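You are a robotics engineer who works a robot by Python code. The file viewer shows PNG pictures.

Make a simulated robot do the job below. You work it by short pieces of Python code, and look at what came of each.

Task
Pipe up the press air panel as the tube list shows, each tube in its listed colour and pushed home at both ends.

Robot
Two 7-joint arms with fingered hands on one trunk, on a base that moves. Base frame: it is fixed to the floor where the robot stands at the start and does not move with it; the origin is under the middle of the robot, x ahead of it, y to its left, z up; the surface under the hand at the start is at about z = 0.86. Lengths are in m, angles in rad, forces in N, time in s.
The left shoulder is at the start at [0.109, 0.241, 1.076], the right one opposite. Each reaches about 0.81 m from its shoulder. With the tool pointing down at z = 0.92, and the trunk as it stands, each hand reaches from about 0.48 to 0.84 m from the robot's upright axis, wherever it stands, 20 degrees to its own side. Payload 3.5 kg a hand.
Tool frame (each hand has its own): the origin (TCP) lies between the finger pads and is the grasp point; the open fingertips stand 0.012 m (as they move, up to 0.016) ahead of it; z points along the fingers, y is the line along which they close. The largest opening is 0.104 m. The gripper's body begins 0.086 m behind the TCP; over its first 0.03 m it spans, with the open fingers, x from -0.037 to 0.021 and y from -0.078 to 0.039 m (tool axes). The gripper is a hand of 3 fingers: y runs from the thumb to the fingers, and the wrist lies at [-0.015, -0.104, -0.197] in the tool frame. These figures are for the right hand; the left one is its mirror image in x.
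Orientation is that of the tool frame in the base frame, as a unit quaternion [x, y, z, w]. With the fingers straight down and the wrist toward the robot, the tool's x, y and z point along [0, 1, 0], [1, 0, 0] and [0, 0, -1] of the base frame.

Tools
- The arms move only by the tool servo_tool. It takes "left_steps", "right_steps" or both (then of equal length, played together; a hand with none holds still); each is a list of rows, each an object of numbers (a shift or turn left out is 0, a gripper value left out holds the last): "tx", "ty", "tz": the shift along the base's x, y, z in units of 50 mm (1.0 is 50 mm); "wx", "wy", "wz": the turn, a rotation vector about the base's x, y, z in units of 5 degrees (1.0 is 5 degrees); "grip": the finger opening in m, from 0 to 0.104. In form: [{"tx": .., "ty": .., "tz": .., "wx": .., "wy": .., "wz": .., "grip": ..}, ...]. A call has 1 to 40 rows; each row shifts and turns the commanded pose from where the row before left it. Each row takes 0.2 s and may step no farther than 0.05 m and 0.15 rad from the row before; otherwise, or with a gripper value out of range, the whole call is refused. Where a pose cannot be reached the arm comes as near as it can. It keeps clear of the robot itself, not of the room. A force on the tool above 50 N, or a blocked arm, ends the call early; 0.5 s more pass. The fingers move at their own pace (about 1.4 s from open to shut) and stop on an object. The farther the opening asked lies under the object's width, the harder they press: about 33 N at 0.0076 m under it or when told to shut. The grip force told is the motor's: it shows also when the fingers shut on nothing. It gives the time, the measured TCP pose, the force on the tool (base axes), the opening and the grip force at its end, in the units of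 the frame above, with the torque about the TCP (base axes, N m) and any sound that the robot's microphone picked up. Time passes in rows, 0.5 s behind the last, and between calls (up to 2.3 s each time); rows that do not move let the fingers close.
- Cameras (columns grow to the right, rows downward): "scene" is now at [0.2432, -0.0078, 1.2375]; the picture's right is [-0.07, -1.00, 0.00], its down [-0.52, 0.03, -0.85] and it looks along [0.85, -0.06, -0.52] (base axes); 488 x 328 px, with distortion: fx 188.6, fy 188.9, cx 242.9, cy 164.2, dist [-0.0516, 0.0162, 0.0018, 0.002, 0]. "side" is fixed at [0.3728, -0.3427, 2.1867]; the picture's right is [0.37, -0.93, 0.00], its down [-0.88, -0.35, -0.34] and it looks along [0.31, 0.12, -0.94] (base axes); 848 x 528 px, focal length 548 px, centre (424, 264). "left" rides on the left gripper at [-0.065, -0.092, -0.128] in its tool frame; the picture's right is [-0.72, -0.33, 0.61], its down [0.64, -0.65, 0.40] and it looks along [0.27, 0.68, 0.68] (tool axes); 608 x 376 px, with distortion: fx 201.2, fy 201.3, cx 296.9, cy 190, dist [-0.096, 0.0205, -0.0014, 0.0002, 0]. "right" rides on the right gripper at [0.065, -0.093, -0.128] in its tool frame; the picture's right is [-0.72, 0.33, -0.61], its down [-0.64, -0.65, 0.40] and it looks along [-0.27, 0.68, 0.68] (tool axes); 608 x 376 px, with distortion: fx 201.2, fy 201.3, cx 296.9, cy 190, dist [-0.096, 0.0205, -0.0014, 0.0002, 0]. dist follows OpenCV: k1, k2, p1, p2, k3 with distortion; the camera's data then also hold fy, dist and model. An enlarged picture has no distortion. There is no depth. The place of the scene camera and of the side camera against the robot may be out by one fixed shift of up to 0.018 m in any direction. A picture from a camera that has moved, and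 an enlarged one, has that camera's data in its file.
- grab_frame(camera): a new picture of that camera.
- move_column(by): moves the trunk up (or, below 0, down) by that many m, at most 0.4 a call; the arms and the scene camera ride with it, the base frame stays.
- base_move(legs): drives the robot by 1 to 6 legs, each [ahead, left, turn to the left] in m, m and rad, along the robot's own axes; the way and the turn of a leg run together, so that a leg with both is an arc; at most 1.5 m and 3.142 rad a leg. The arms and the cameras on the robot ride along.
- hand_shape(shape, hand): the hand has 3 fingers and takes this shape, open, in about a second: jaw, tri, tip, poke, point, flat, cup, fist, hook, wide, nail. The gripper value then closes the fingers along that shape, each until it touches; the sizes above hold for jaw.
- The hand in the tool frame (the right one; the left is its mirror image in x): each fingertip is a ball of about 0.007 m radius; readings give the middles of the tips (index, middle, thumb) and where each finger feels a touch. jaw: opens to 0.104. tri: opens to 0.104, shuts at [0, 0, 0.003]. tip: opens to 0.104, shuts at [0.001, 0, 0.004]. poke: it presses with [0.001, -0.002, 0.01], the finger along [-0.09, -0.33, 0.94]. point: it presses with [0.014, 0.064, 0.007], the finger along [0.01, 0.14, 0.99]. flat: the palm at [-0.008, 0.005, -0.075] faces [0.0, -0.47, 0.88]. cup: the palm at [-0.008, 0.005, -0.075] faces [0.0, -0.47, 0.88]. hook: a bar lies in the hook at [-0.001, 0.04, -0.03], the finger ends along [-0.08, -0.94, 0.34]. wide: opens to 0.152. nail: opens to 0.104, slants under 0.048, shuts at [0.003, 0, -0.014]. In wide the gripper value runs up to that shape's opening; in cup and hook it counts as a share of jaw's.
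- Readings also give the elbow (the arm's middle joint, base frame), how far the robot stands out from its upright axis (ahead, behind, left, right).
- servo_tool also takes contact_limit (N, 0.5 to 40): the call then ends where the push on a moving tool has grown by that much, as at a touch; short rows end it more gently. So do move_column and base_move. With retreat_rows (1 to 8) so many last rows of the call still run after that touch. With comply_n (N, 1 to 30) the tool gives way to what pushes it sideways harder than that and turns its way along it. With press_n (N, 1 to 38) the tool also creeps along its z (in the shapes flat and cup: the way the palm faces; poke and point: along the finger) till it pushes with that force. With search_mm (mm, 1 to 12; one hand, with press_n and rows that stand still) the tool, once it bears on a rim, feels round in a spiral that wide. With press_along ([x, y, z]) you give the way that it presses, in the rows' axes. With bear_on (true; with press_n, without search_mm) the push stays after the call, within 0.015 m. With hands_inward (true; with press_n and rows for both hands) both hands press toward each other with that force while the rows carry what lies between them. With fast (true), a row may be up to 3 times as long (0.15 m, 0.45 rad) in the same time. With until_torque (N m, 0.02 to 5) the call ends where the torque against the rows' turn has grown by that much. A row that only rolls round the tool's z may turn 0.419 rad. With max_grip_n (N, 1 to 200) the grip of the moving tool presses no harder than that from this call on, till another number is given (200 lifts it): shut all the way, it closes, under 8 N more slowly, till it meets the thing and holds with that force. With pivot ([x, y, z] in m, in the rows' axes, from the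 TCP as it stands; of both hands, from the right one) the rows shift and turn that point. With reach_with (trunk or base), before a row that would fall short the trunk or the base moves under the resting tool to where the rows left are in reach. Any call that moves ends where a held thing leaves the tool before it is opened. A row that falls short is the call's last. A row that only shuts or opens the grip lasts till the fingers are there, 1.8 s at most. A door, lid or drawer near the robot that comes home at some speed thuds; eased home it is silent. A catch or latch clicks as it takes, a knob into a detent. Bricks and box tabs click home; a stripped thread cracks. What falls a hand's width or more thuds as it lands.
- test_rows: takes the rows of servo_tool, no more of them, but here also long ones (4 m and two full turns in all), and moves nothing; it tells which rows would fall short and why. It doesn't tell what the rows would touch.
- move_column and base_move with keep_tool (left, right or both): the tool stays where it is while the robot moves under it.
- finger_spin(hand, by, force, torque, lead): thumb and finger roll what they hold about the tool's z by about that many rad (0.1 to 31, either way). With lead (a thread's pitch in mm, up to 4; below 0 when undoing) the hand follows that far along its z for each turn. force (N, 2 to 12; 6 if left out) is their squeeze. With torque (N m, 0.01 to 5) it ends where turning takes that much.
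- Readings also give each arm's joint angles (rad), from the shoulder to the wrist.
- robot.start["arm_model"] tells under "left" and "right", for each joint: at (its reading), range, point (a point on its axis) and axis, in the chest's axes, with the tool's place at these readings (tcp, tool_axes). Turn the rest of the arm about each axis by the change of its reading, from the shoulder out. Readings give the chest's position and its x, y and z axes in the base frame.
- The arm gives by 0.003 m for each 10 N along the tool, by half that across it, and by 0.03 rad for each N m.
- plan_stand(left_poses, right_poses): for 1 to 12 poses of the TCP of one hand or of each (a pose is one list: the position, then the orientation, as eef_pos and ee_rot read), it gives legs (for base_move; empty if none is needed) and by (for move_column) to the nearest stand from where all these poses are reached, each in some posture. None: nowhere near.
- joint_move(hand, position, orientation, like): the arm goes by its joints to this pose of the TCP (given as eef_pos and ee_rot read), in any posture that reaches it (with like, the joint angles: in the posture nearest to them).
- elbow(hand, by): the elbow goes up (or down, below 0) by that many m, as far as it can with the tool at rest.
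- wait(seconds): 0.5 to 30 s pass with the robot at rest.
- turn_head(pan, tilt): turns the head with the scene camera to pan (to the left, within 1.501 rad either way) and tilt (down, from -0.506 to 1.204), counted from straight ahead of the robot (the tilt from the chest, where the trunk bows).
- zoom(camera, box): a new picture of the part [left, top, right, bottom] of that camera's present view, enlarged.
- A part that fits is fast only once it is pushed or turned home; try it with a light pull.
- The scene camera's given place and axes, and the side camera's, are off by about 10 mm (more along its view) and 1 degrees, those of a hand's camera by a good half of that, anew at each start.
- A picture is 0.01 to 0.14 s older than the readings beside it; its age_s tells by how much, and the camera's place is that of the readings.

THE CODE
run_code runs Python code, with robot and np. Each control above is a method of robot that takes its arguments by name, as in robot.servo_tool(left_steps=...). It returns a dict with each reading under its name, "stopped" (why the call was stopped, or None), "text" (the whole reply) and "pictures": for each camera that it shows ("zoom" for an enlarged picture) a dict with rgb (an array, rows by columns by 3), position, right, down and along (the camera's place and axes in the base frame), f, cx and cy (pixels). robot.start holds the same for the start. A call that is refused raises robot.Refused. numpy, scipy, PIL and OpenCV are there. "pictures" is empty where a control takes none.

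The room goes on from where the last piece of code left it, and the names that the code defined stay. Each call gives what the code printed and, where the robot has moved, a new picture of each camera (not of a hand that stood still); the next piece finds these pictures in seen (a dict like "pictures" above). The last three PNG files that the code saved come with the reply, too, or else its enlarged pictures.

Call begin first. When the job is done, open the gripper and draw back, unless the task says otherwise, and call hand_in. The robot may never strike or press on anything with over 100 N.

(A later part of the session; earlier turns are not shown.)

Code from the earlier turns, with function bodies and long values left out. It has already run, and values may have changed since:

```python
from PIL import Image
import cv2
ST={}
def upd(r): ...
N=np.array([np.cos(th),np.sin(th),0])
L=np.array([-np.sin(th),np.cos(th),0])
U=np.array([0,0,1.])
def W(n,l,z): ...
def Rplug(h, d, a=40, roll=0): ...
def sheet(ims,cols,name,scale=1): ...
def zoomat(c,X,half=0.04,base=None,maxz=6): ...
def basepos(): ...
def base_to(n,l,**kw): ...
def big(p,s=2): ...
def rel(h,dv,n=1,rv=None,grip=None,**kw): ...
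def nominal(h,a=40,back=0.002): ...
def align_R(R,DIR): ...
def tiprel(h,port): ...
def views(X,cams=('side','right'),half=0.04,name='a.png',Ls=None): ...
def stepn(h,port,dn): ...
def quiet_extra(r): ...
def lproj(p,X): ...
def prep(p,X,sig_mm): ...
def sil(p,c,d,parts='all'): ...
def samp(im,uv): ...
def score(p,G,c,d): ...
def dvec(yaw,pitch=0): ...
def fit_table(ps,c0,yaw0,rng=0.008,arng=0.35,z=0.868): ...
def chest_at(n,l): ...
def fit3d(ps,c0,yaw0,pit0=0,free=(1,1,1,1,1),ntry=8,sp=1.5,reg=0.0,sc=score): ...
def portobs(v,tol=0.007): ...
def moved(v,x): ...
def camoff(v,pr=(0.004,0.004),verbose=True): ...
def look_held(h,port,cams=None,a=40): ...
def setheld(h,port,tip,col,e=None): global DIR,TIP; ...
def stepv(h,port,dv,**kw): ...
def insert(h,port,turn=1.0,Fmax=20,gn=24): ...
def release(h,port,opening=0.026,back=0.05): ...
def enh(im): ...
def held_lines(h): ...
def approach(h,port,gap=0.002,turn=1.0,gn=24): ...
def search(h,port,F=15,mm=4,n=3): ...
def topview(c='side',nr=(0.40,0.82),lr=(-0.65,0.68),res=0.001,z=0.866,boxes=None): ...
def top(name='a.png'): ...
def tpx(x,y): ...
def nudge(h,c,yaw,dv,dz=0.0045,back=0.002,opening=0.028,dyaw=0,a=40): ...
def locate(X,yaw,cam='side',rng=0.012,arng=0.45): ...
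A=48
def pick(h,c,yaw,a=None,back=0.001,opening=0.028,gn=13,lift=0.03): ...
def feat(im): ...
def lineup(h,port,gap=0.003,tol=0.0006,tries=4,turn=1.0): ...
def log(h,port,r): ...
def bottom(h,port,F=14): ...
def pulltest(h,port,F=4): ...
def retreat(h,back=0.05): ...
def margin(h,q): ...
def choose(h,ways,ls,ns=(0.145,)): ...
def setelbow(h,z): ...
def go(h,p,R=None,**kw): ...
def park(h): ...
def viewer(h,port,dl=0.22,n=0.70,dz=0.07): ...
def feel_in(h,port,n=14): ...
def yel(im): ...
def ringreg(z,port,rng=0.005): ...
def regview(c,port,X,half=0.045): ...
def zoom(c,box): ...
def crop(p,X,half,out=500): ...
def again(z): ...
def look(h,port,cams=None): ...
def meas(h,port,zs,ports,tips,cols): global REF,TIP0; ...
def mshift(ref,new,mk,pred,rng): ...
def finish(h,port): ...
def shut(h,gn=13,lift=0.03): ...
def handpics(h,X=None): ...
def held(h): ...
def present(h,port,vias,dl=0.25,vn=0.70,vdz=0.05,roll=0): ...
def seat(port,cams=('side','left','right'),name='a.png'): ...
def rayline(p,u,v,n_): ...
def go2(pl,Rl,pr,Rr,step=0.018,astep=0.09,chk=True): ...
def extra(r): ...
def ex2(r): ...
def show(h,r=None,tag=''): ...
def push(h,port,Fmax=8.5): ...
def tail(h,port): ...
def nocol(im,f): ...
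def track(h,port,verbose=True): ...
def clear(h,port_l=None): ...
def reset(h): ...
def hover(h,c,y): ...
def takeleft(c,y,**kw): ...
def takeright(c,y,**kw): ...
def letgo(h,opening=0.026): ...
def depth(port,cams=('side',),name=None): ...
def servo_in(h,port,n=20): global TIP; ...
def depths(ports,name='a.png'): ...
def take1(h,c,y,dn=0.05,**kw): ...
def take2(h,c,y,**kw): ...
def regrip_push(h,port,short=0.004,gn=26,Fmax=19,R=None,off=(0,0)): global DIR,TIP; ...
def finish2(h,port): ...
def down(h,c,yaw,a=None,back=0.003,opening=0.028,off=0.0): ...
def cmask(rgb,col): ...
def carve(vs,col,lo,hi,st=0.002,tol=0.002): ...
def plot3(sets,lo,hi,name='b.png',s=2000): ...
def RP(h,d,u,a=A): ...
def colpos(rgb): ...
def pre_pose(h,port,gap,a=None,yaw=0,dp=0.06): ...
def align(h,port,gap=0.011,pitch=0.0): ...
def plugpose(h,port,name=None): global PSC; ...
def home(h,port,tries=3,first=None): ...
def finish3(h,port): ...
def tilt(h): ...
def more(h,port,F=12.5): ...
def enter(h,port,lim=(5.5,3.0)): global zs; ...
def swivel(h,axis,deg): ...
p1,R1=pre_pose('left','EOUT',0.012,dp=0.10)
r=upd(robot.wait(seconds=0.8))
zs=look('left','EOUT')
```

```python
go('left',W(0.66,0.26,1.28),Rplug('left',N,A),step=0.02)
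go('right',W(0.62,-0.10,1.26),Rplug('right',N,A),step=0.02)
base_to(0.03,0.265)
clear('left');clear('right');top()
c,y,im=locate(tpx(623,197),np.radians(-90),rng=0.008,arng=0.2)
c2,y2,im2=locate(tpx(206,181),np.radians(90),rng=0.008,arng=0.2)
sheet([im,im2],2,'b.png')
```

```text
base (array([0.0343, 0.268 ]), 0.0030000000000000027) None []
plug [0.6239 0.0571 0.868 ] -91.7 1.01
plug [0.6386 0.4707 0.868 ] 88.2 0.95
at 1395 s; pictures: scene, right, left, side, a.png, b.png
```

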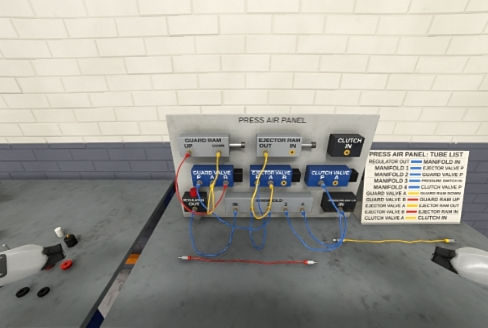

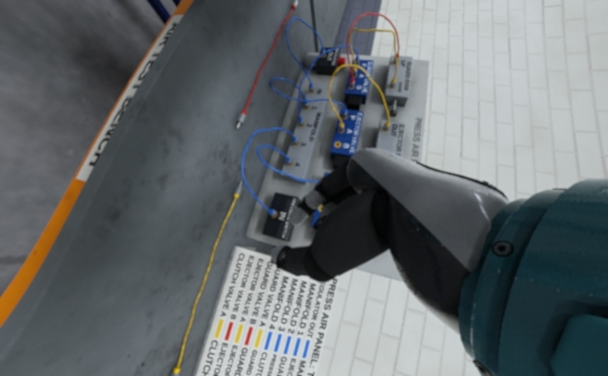

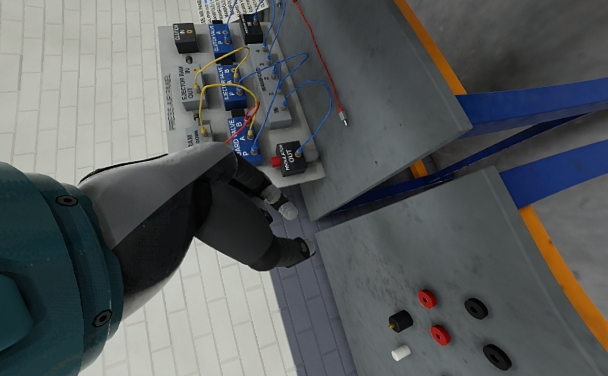

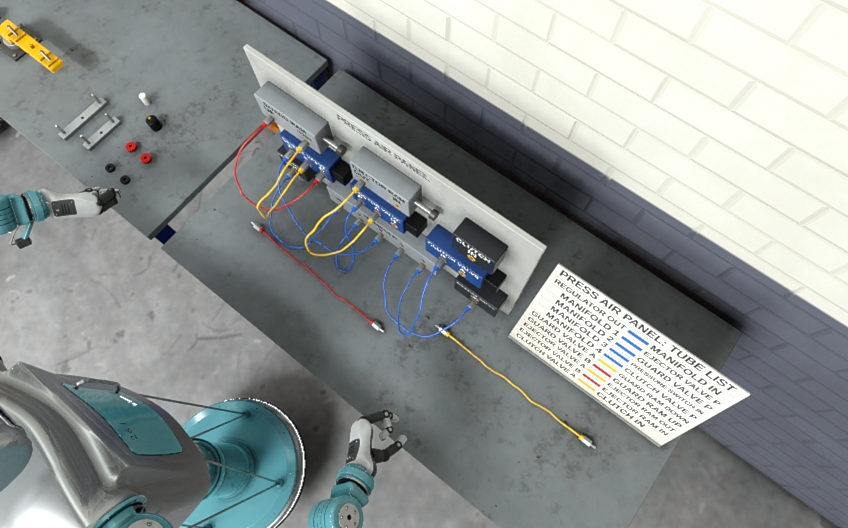

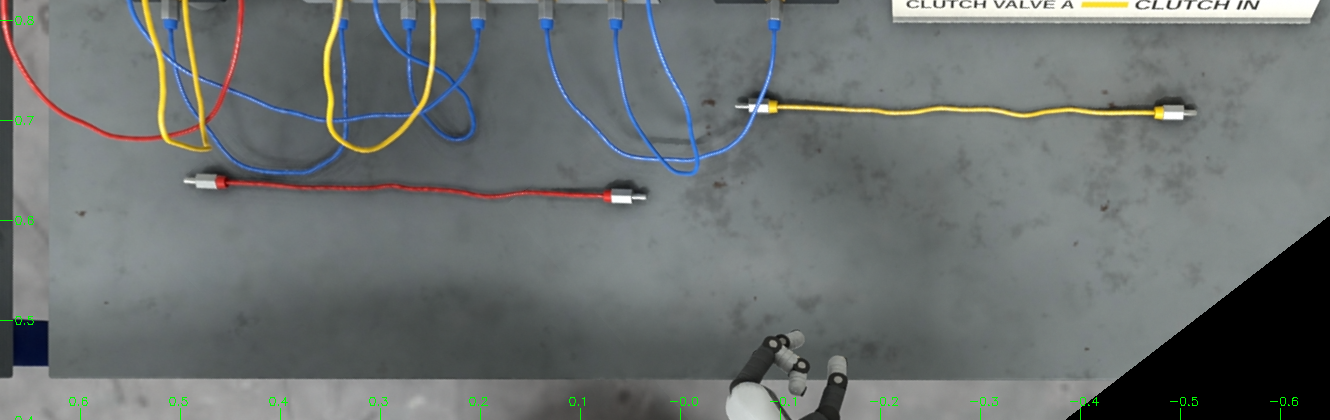

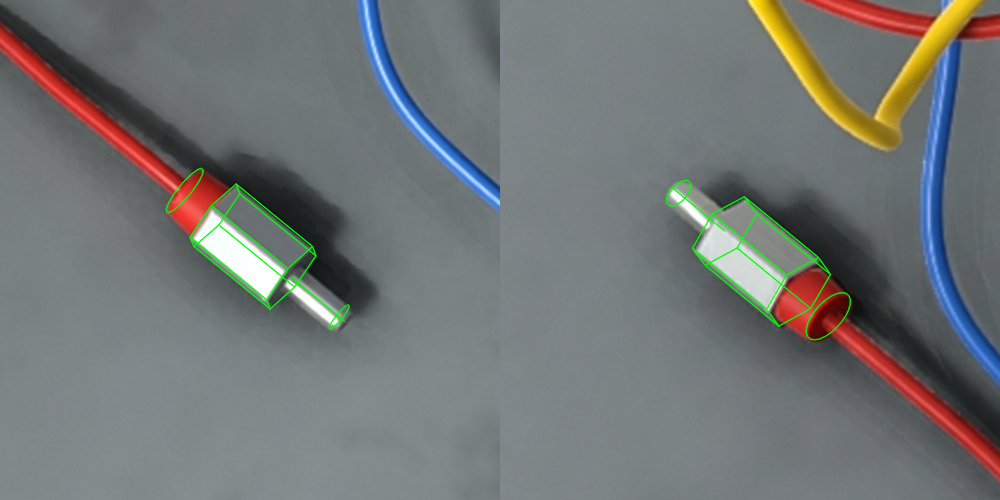

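```python
take1('left',c2,y2,dn=-0.05);upd(robot.wait(seconds=1.5))
c,y,im=locate(c+0.014*L,np.radians(-90),rng=0.016,arng=0.25)
Image.fromarray(im).save('b.png');top()
```

```text
down left T [0.6389 0.4648 0.8704] F [-0.6  0.   0.5] w 0.0287 gf 0.1  [' [[-0.003, 0.0222, 0.0117], -, -]'] 
   aim [0.6385 0.4655 0.8708]
shut left T [0.6389 0.4644 0.8708] F [-0.5 -1.   1.4] w 0.0099 gf 6.0   
lift left T [0.6378 0.4642 0.9022] F [-0.3 -0.2 -0.8] w 0.007 gf 6.4  [' [[-0.001, 0.0059, 0.0042], -, [-0.0005, -0.0102, 0.0036]]'] 
Traceback (most recent call last):
  File "code138", line 1, in <module>
    take1('left',c2,y2,dn=-0.05);upd(robot.wait(seconds=1.5))
    ~~~~~^^^^^^^^^^^^^^^^^^^^^^^
  File "code84", line 3, in take1
    hover(h,c,y);assert down(h,c,y,**kw);assert shut(h);t=T(c)
                                                ~~~~^^^
AssertionError
at 1407 s; pictures: scene, left, side
```

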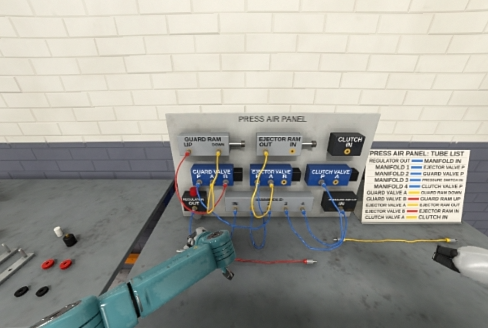

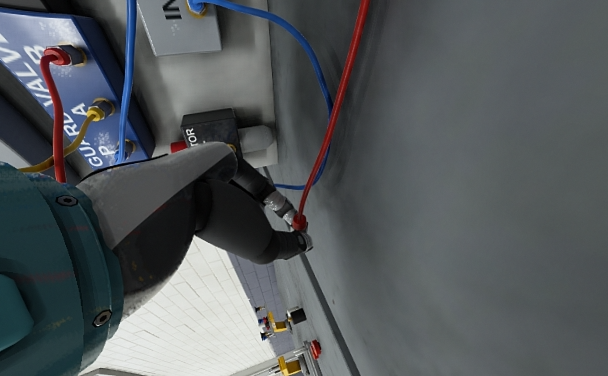

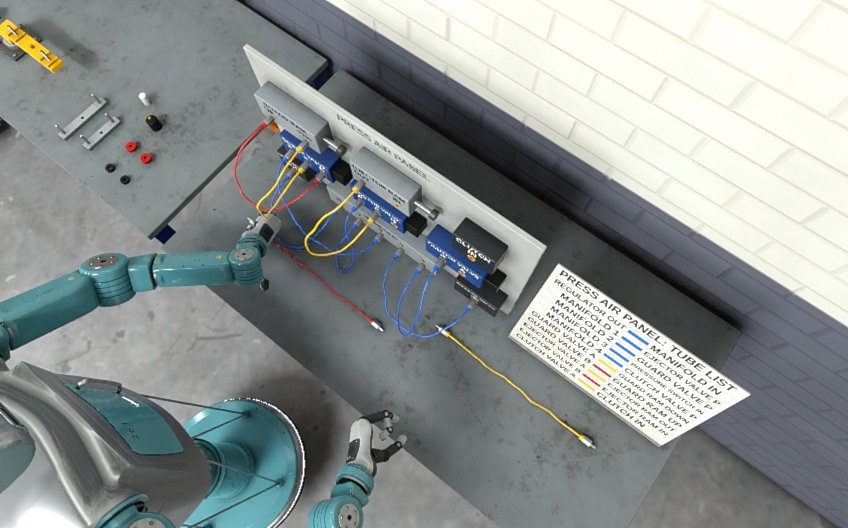

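```python
def held(h):
    assert 0.005<ST[h+'_gripper_width']<0.016 and ST[h+'_grip_force']>2,'not held'
def shut(h,gn=13,lift=0.03):
    r=rel(h,[0,0,0],1,grip=0.0,max_grip_n=gn);r=upd(robot.wait(seconds=0.5));show(h,r,'shut')
    r=rel(h,lift*U,4);show(h,r,'lift');return 0.006<r[h+'_gripper_width']<0.015
cc=nominal('left',A,0.003)[0]
sheet([enh(crop(zoomat(k,cc,0.03),cc,0.03)['rgb']) for k in ('left','side')],2,'b.png');print(ST['left_fingertips'])
```

```text
[[-0.0009, 0.0102, 0.0047], [0.0074, -0.0035, -0.058], [-0.0003, -0.0152, 0.003]]
at 1407 s; pictures: b.png
```

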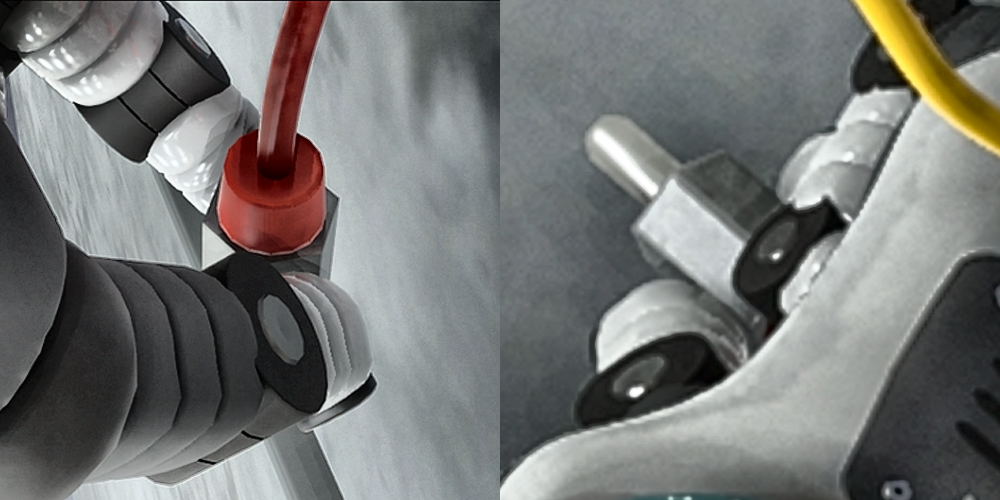

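```python
go('left',W(0.589,0.451,0.94),Rplug('left',N+L,A),step=0.015,astep=0.09);held('left');upd(robot.wait(seconds=1.5))
c,y,im=locate(c+0.014*L,np.radians(-90),rng=0.016,arng=0.25)
Image.fromarray(im).save('b.png');top()
```

```text
plug [0.6403 0.0766 0.868 ] -87.5 0.03
at 1411 s; pictures: scene, left, side, b.png, a.png
```

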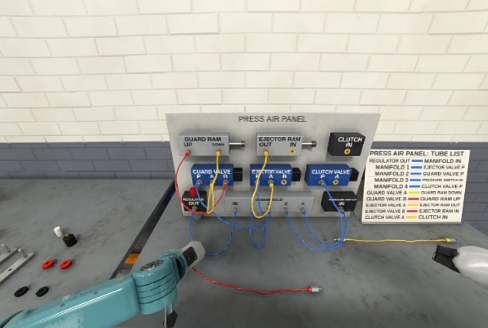

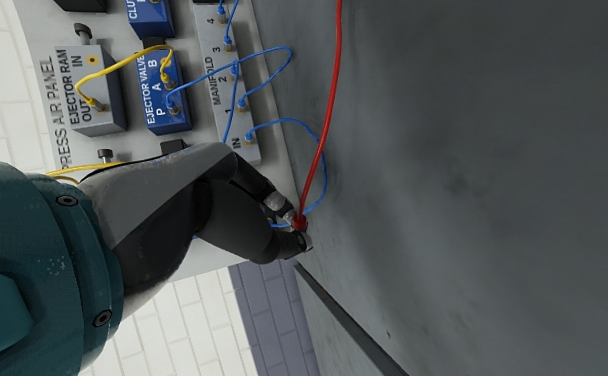

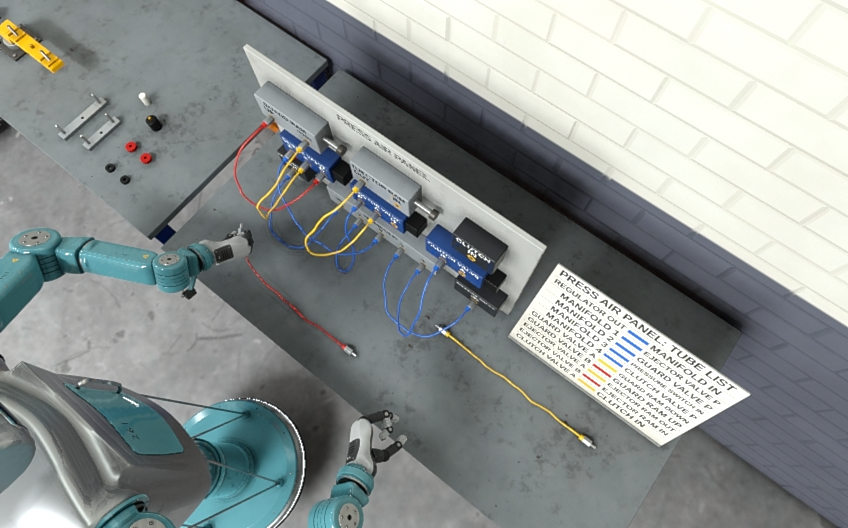

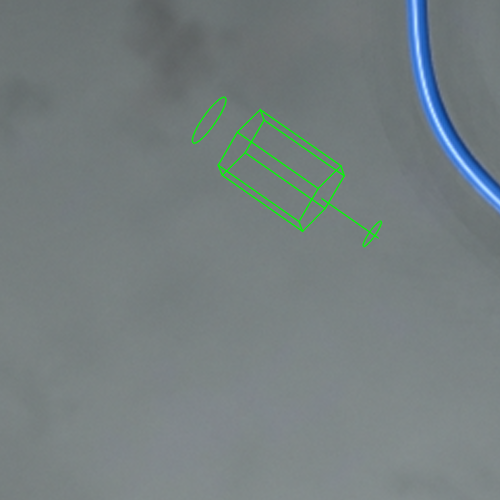

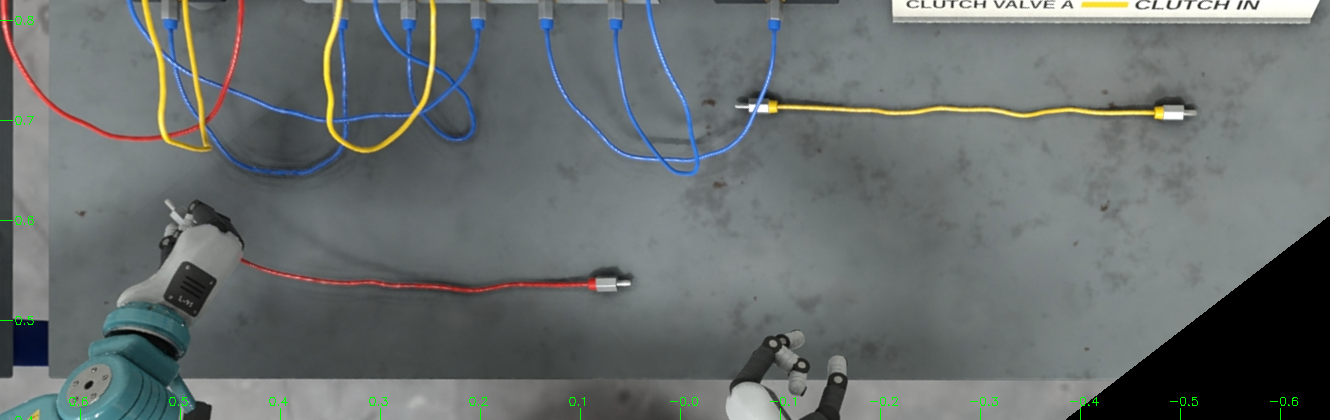

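```python
c,y,im=locate(tpx(607,284),np.radians(-88),rng=0.008,arng=0.2)
take2('right',c,y)
X=W(0.69,0.20,1.09)
vs=[crop(zoomat(k,X,0.14),X,0.14,600) for k in ('scene','side','right')]
g,tot=carve(vs,'y',(0.58,0.14,0.96),(0.78,0.30,1.20),tol=0.003)
plot3([(g[tot<0.003],(230,170,0))],(0.56,0.08,0.95),(0.81,0.34,1.20))
```

```text
plug [0.5368 0.0722 0.868 ] -89.0 0.98
down right T [0.5357 0.0761 0.8703] F [0.  0.3 1.5] w 0.0288 gf 0.1  [' [-, -, [0.0031, -0.0252, 0.0127]]'] 
   aim [0.5367 0.0775 0.8708]
shut right T [0.5355 0.0763 0.8702] F [-0.3 -0.1  0.1] w 0.0131 gf 5.9   
lift right T [0.5352 0.0749 0.901 ] F [-0.5 -0.1  0.1] w 0.0141 gf 5.6  [' [[0.0002, 0.0068, 0.0047], -, [0.0009, -0.0085, 0.003]]'] 
go2 [0.577 0.434 0.985] [0.551 0.096 0.984] F [-0.4  0.4  0.8] [-0.3 -0.3  0.2] w 0.007 0.0141  
go2 [0.564 0.408 1.069] [0.565 0.118 1.069] F [-0.3  0.6 -0.8] [0.8 0.3 0.2] w 0.007 0.0141
at 1426 s; pictures: scene, right, left, side, b.png
```

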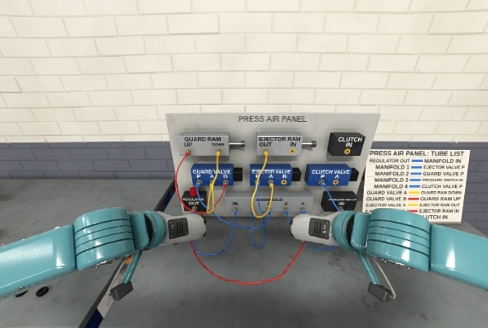

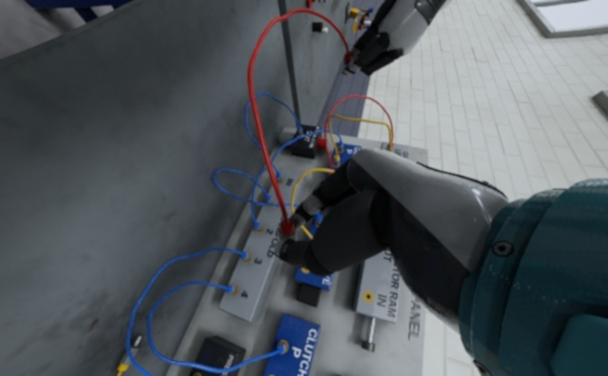

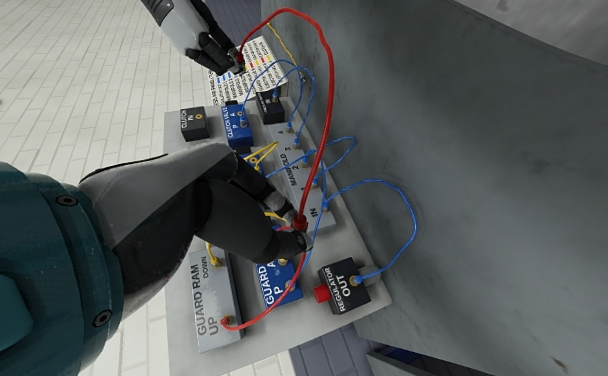

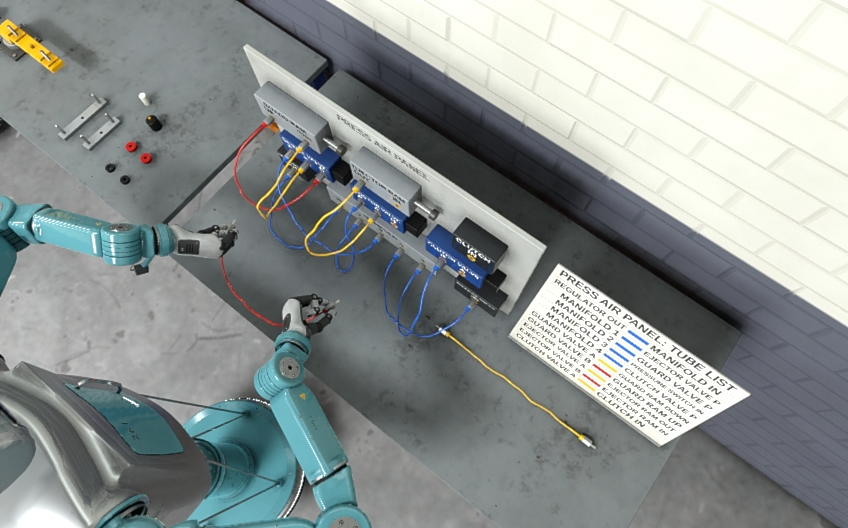

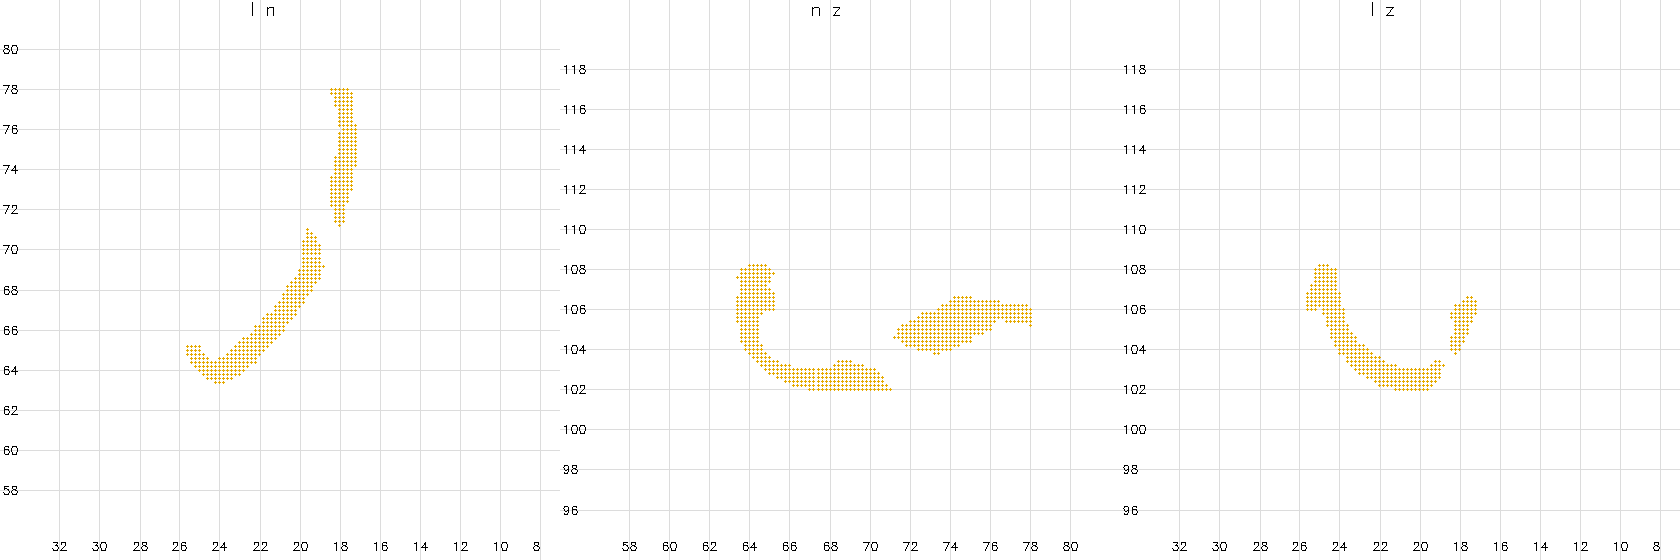

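```python
b=basepos()[0]
go2(W(0.555,b[1]+0.09,1.21),Rplug('left',N+0.1*U,A),W(0.565,b[1]-0.13,1.10),Rplug('right',N,A))
base_to(0.035,0.225);held('left');held('right')
base_to(0.145,0.225);held('left');held('right')
p1,R1=pre_pose('right','EB',0.012,dp=0.04)
go2(W(0.67,0.315,1.21),Rplug('left',N+0.1*U,A),p1-0.018*N-0.01*L,R1,step=0.01)
go('right',p1,R1,step=0.006);r=upd(robot.wait(seconds=1.5));show('right',r);zs=look('right','EB')
```

```text
go2 [0.555 0.359 1.212] [0.564 0.138 1.101] F [ 0.5 -0.4 -0.1] [ 0.1 -0.3  0.1] w 0.0051 0.0141  
base (array([0.034 , 0.2278]), -0.006000000000000005) None []
base (array([0.1433, 0.2219]), 0.0020000000000000018) None []
go2 [0.669 0.315 1.21 ] [0.741 0.118 1.065] F [ 0.1 -0.9  0.8] [0.1 0.5 0.6] w 0.0058 0.0128  
 right T [0.7627 0.1274 1.0647] F [-0.   0.5  1.2] w 0.0122 gf 5.8
at 1437 s; pictures: scene, right, left, side, a.png
```

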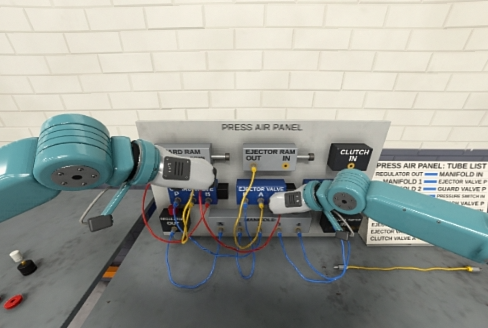

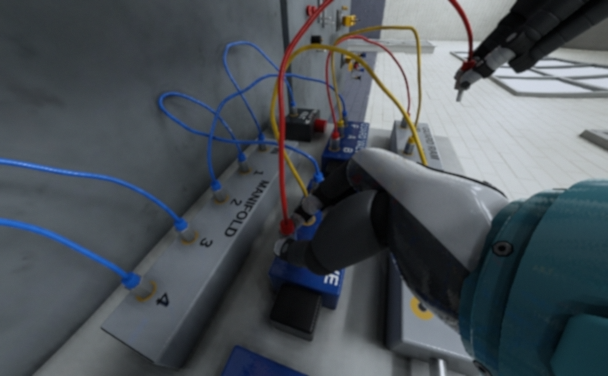

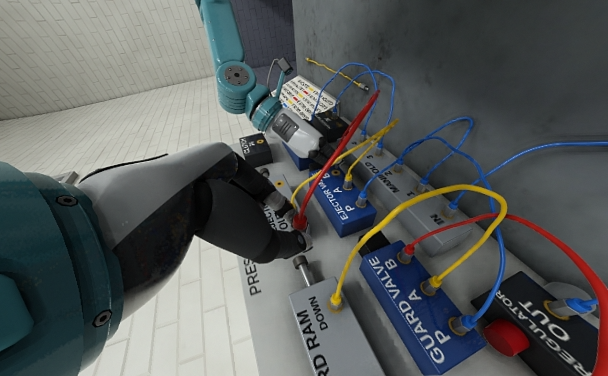

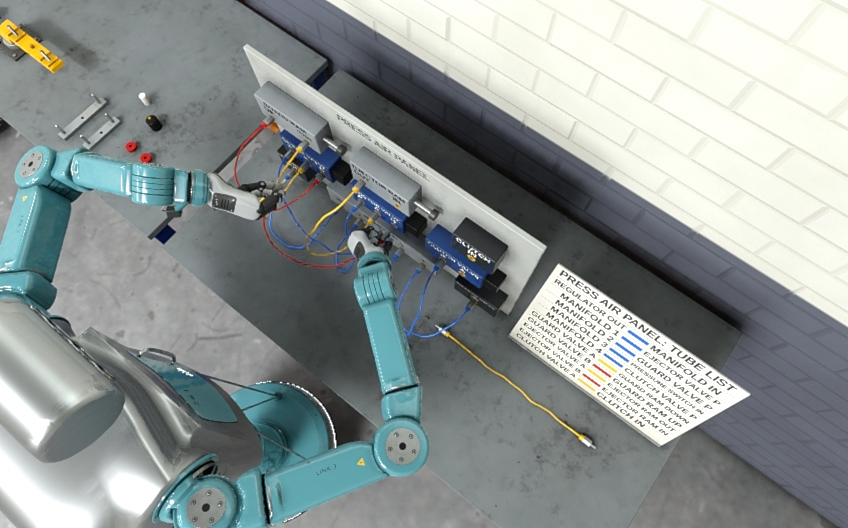

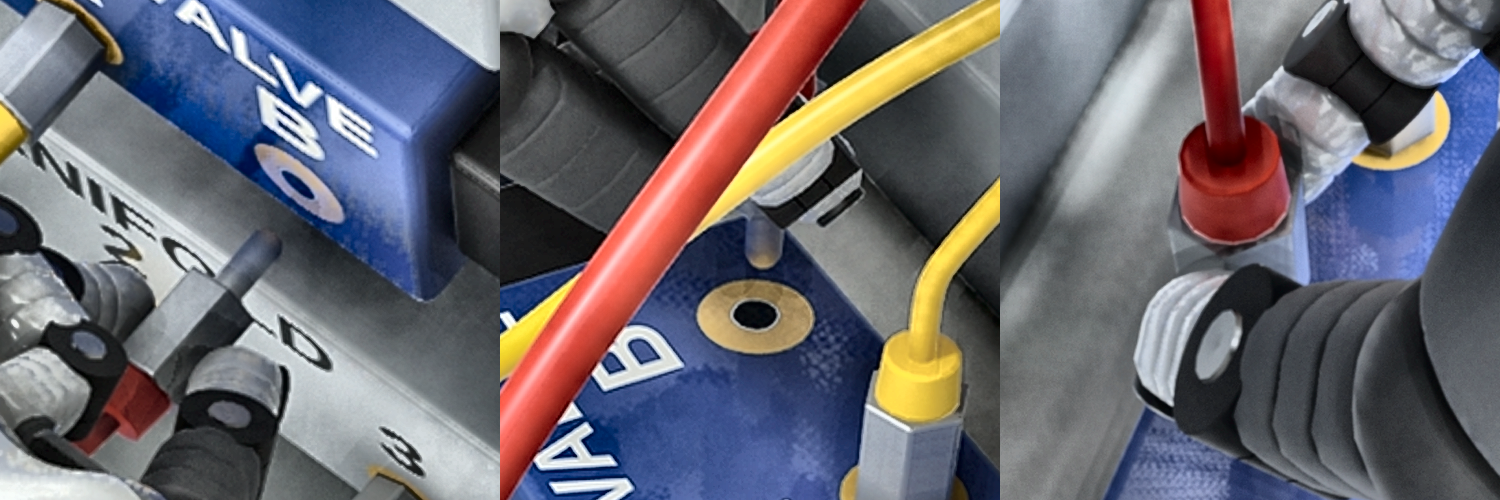

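```python
go('left',W(0.675,0.31,1.20),Rplug('left',N+0.42*U,A),step=0.008,astep=0.04);print(ST['left_gripper_width'],ST['left_grip_force'],ST['left_fingertips'])
r=upd(robot.wait(seconds=1.5));show('right',r);zs=look('right','EB')
```

```text
0.0058 5.9 [[-0.0009, 0.0102, 0.0047], [0.0074, -0.0035, -0.058], [0.0, -0.0152, 0.0036]]
 right T [0.7627 0.1274 1.0647] F [ 0.6 -1.   0. ] w 0.0128 gf 6.3
at 1441 s; pictures: scene, left, side, a.png
```

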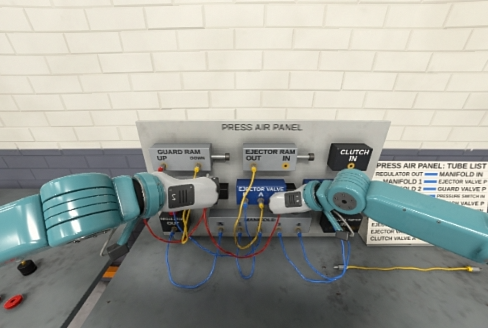

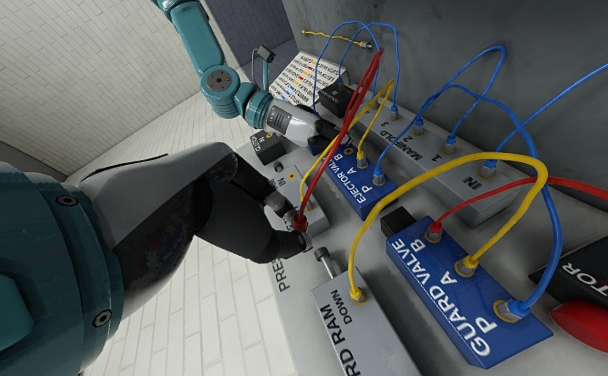

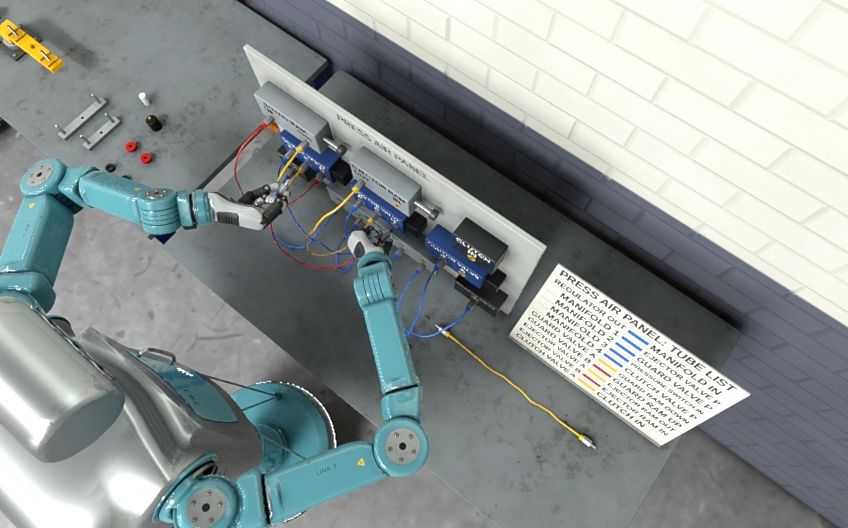

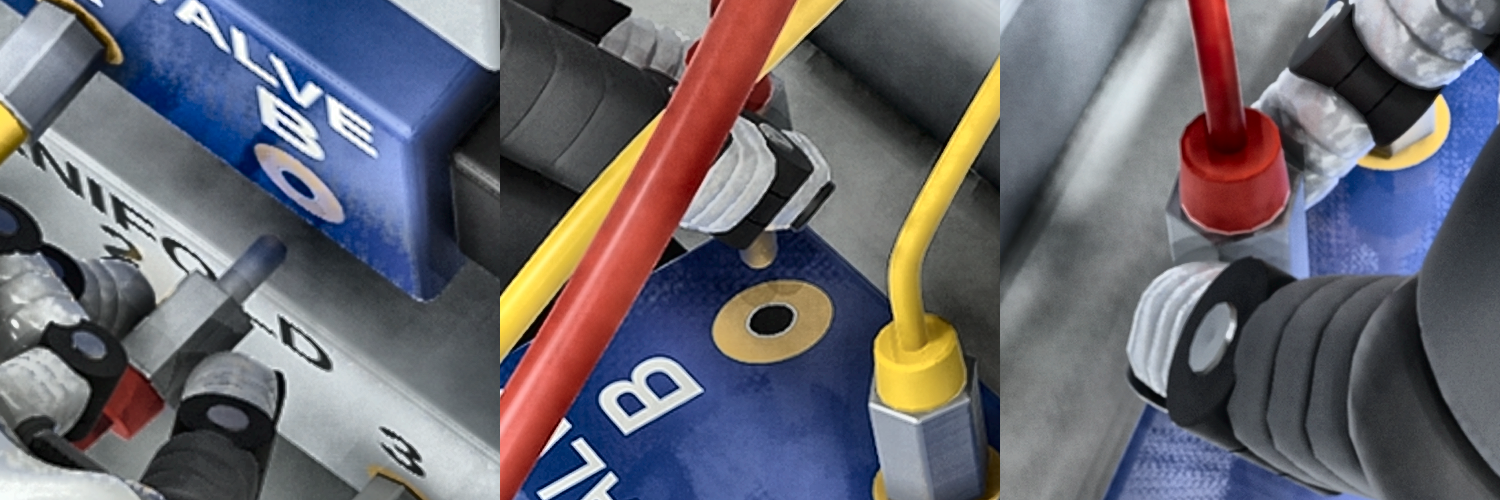

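```python
def held(h):
    f=np.array(ST[h+'_fingertips']);s=f[0,1]-f[2,1];assert 0.021<s<0.031 and ST[h+'_grip_force']>2,('not held',s)
held('left');held('right');NOCOL={'left'}
meas('right','EB',zs,[(299,184),(271,320),None],[(276,244),(260,259),None],[(113,412),None,(228,145)])
print(enter('right','EB'))
```

```text
tip-port [-0.0103 -0.0032 -0.0018] len 0.0404 yaw,pitch [-3.6  0.1] TIP [-0.015  -0.0023  0.0227] (array([0.0002, 0.0002]), array([0.0001, 0.0001]))
   seen [-10.3  -3.2  -1.9] read [-10.3  -3.2  -1.8] 1.0 0.0 Fn 0.6 0.0128
   seen [-3.  -0.1 -0.2] read [-4.1  0.3 -0.2] 0.73 0.2 Fn 0.1 0.0134
   seen [-1.7 -1.2  0.4] read [-4.1 -1.8 -0.4] 0.73 0.0 Fn 0.8 0.0128
   seen [-1.6 -0.7  0.2] read [-4.3 -0.3 -0.2] 0.68 0.1 Fn -0.1 0.0117
   seen [-1.5 -0.2  0.1] read [-4.3 -0.4 -0.2] 0.67 0.1 Fn 0.7 0.0117
   seen [0.4 0.7 0.1] read [ 0.3  1.1 -1.9] 0.7 0.0 Fn -0.0 0.0117
   seen [2.4 0.5 0. ] read [1.3 1.  0.9] 0.72 0.1 Fn -0.8 0.0117
   seen [ 3.2  1.1 -0. ] read [ 3.   0.8 -0.3] 0.7 0.3 Fn -2.5 0.0117
   seen [4.8 1.2 0.2] read [ 4.5  0.6 -0.4] 0.65 0.5 Fn -3.5 0.0136
   [ 7.2  0.3 -0.7] [-6.6 -2.1 -0.8] 0.0132 14.8  
   [ 6.9  1.  -0.5] [-7.8 -2.2 -1.4] 0.0128 14.8  
   [9.1 2.2 0.4] [-10.   -2.4   0.1] 0.0128 15.1  
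push short
   [ 8.4 -0.3  0.5] [-9.7 -2.6 -0.7] 0.0128 15.2  
   [10.6  0.8 -0.1] [-11.7  -2.8   0.2] 0.0129 15.5  
   seen [10.3  0.4  0.7] read [10.6  0.8 -0.1] 0.3 1.4 Fn -11.7 0.0129
open right T [0.7814 0.1307 1.0665] F [ 0.5 -0.5 -0.8] w 0.0272 gf 0.1   
   short 4.8 yaw -3.4 pitch -0.4 collar off [1.8 0.2] [0.61, 0.64, 0.65]
shut right T [0.7679 0.1305 1.0648] F [ 0.2 -1.7  0.8] w 0.0075 gf 19.4   
level right T [0.767  0.1287 1.0626] F [-3.2 -1.2  0. ] w 0.0076 gf 25.7   
   [10.5 -0.7 -2.6] [-3.8 -0.3 -0.2] 0.0 25.6  
   [10.7 -0.3 -2.4] [-8.5 -1.6 -0.8] 0.0013 0.2  
   [11.8 -0.2 -3.8] [-8.9 -0.9 -0.1] 0.0 25.5  
   [12.1 -0.  -3.6] [-12.   -0.4  -0.8] 0.0 26.0  
   [12.2  0.2 -3.6] [-16.   -0.6  -1.4] 0.0 25.7  
   [12.3  2.2 -4.1] [-20.3  -1.6  -0.1] 0.0 26.2  
no snap
open right T [0.766  0.1286 1.0622] F [-0.8  0.5 -0.7] w 0.0282 gf 0.1   
   short 4.7 yaw -0.2 pitch -0.7 collar off [0.1 0.4] [0.59, 0.63, 0.67]
shut right T [0.7688 0.1264 1.0657] F [-0.9  1.1  0.1] w 0.0086 gf 11.2   
   [ 8.7  0.7 -0.3] [-1.7  0.   0.1] 0.0085 22.3  
   [ 9.5  2.  -0.9] [-6.8  0.1  0.1] 0.0077 25.9  
   [11.   3.2  0.5] [-9.   1.7 -0.2] 0.0076 26.2  
   [11.8  3.9  0.3] [-11.1   1.    0.7] 0.0077 26.0  
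   [14.1  3.4  0.9] [-9.7  0.3  0.6] 0.0075 25.9  ['heard: snap']
   [15.   2.5  0. ] [-12.5  -0.6   1. ] 0.0074 26.0  
   [15.2  2.5  0. ] [-13.6  -0.4   0.4] 0.0075 26.0  
   [15.3  2.4 -0.1] [-15.3  -1.2  -0.8] 0.0074 25.9  
open right T [0.7741 0.128  1.0662] F [ 0.  -0.1 -0.3] w 0.0281 gf 0.0   
   pull [(0.2, 1.4), (-0.5, 5.2)]  
back right T [0.747 0.128 1.107] F [-0.3 -0.1  0.1] w 0.0284 gf 0.0   
True
at 1485 s; pictures: scene, right, side, c.png, b.png
```

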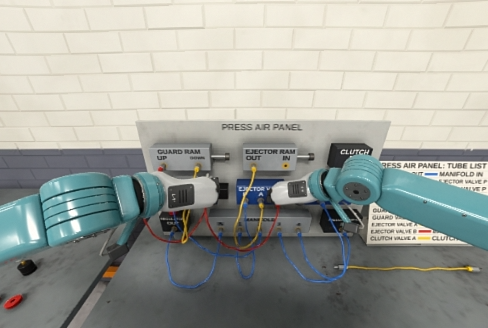

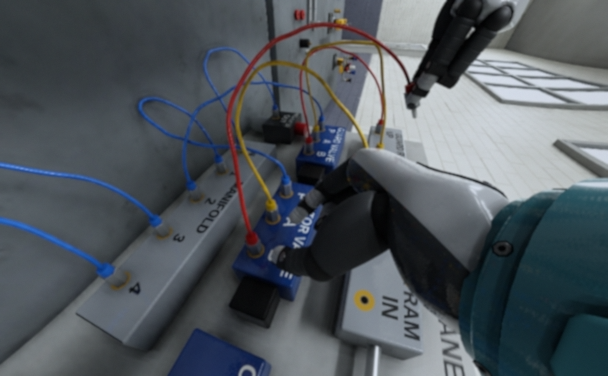

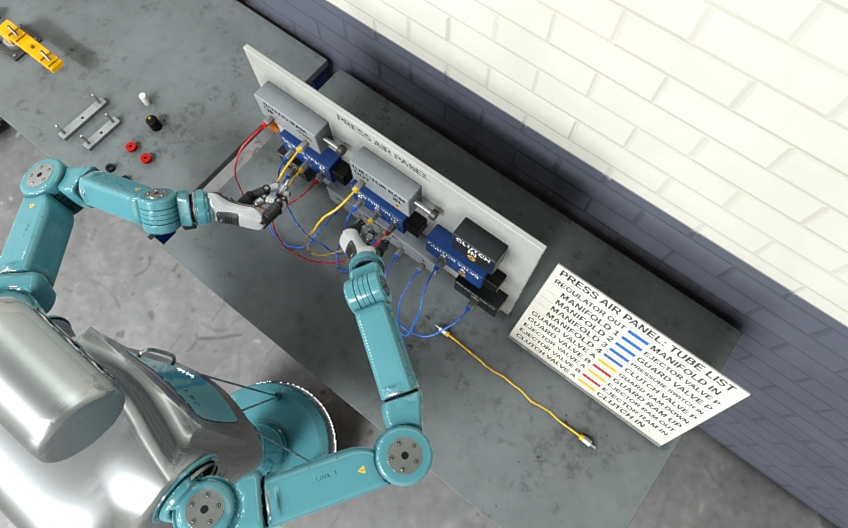

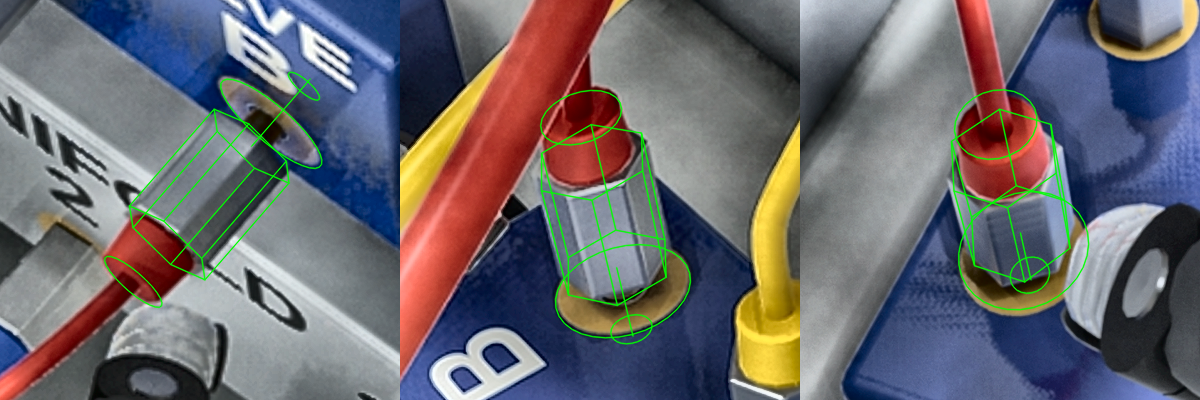

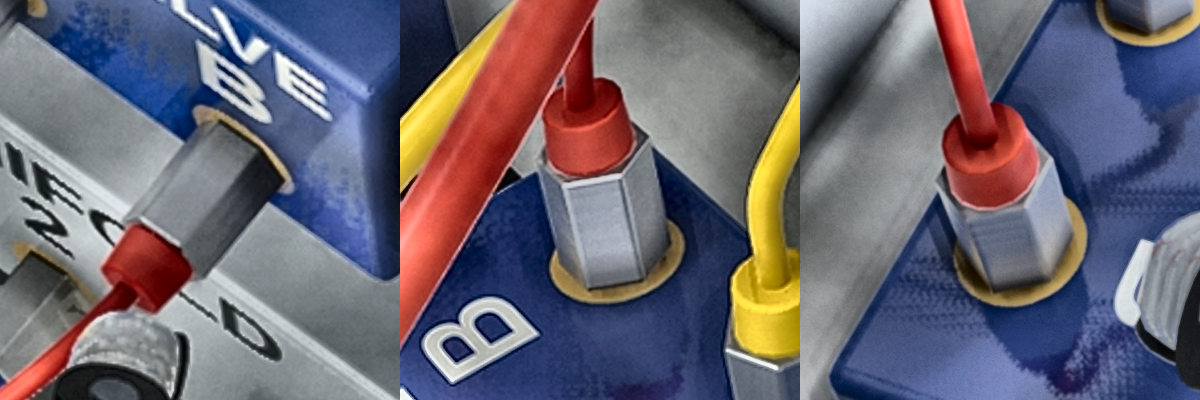

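```python
NOCOL=set()
go('right',W(0.70,0.01,1.19),Rplug('right',N,A),step=0.02);held('left')
p1,R1=pre_pose('left','EIN',0.012,dp=0.10)
go('left',W(0.665,0.28,1.225),R1,step=0.012,astep=0.06);held('left')
base_to(0.145,0.10,keep_tool='left');held('left')
go('right',W(0.70,-0.13,1.26),Rplug('right',N,A),step=0.02)
go('left',W(0.68,0.125,1.21),R1,step=0.012);held('left')
go('left',p1-0.018*N,R1,step=0.01);go('left',p1,R1,step=0.006);r=upd(robot.wait(seconds=0.8));show('left',r);zs=look('left','EIN')
```

```text
base (array([0.1448, 0.1008]), -0.0030000000000000027) None []
 left T [0.761  0.109  1.1846] F [ 0.7 -0.2 -0.7] w 0.0058 gf 5.9
at 1500 s; pictures: scene, right, left, side, a.png
```

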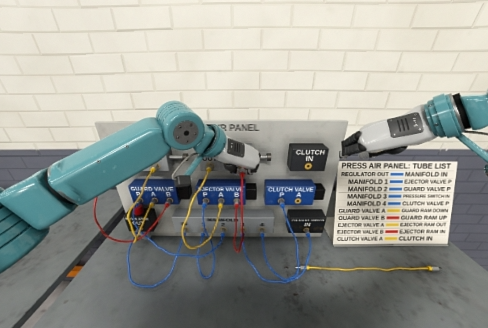

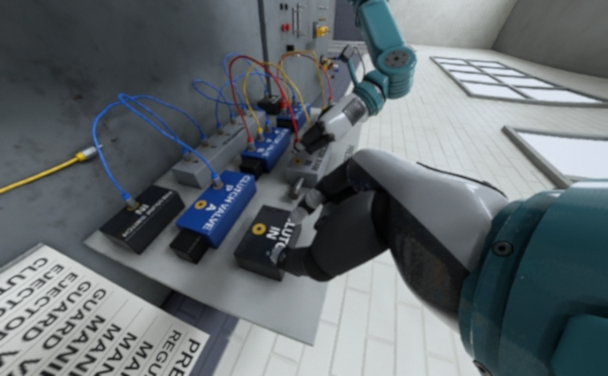

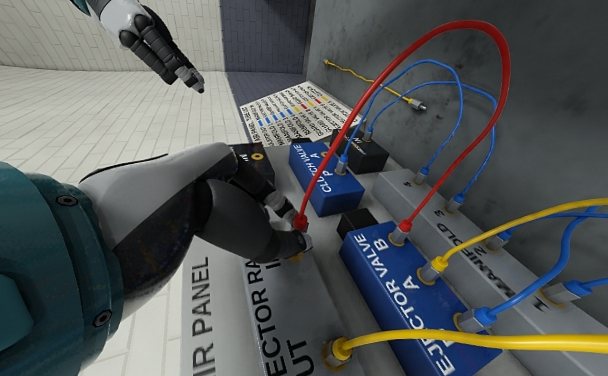

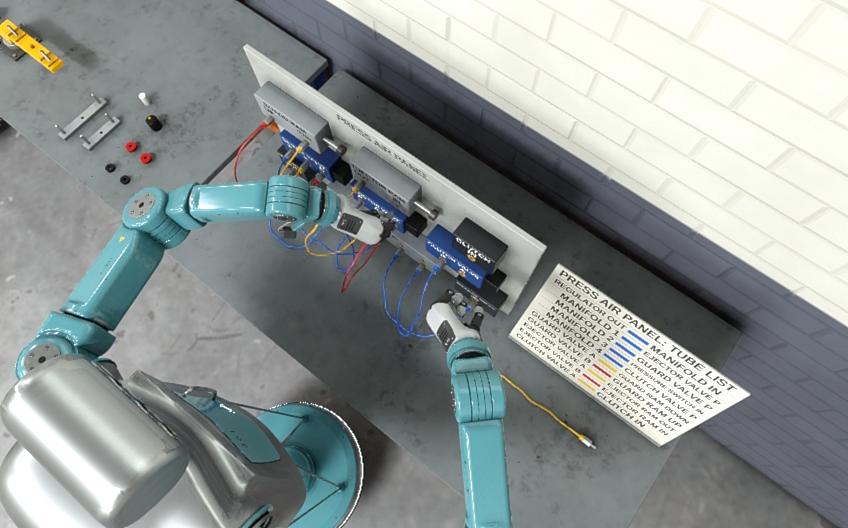

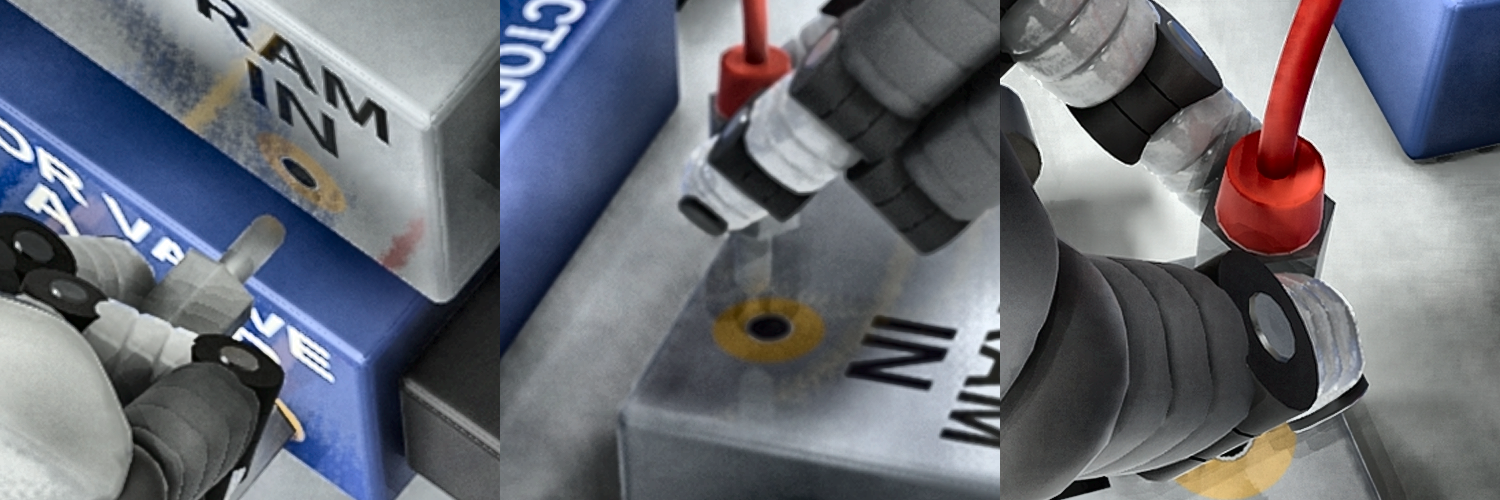

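```python
acc=np.mean([again(zs[1]).astype(float) for _ in range(4)],0)[190:390,160:360]
g_=acc.mean(2);lo,hi=np.percentile(g_[30:130,50:150],[1,99]);im=np.clip((acc-lo)/(hi-lo)*220+15,0,255).astype(np.uint8)
Image.fromarray(cv2.resize(im,None,fx=4,fy=4,interpolation=cv2.INTER_CUBIC)).save('b.png')
```

```text
at 1500 s; pictures: b.png
```

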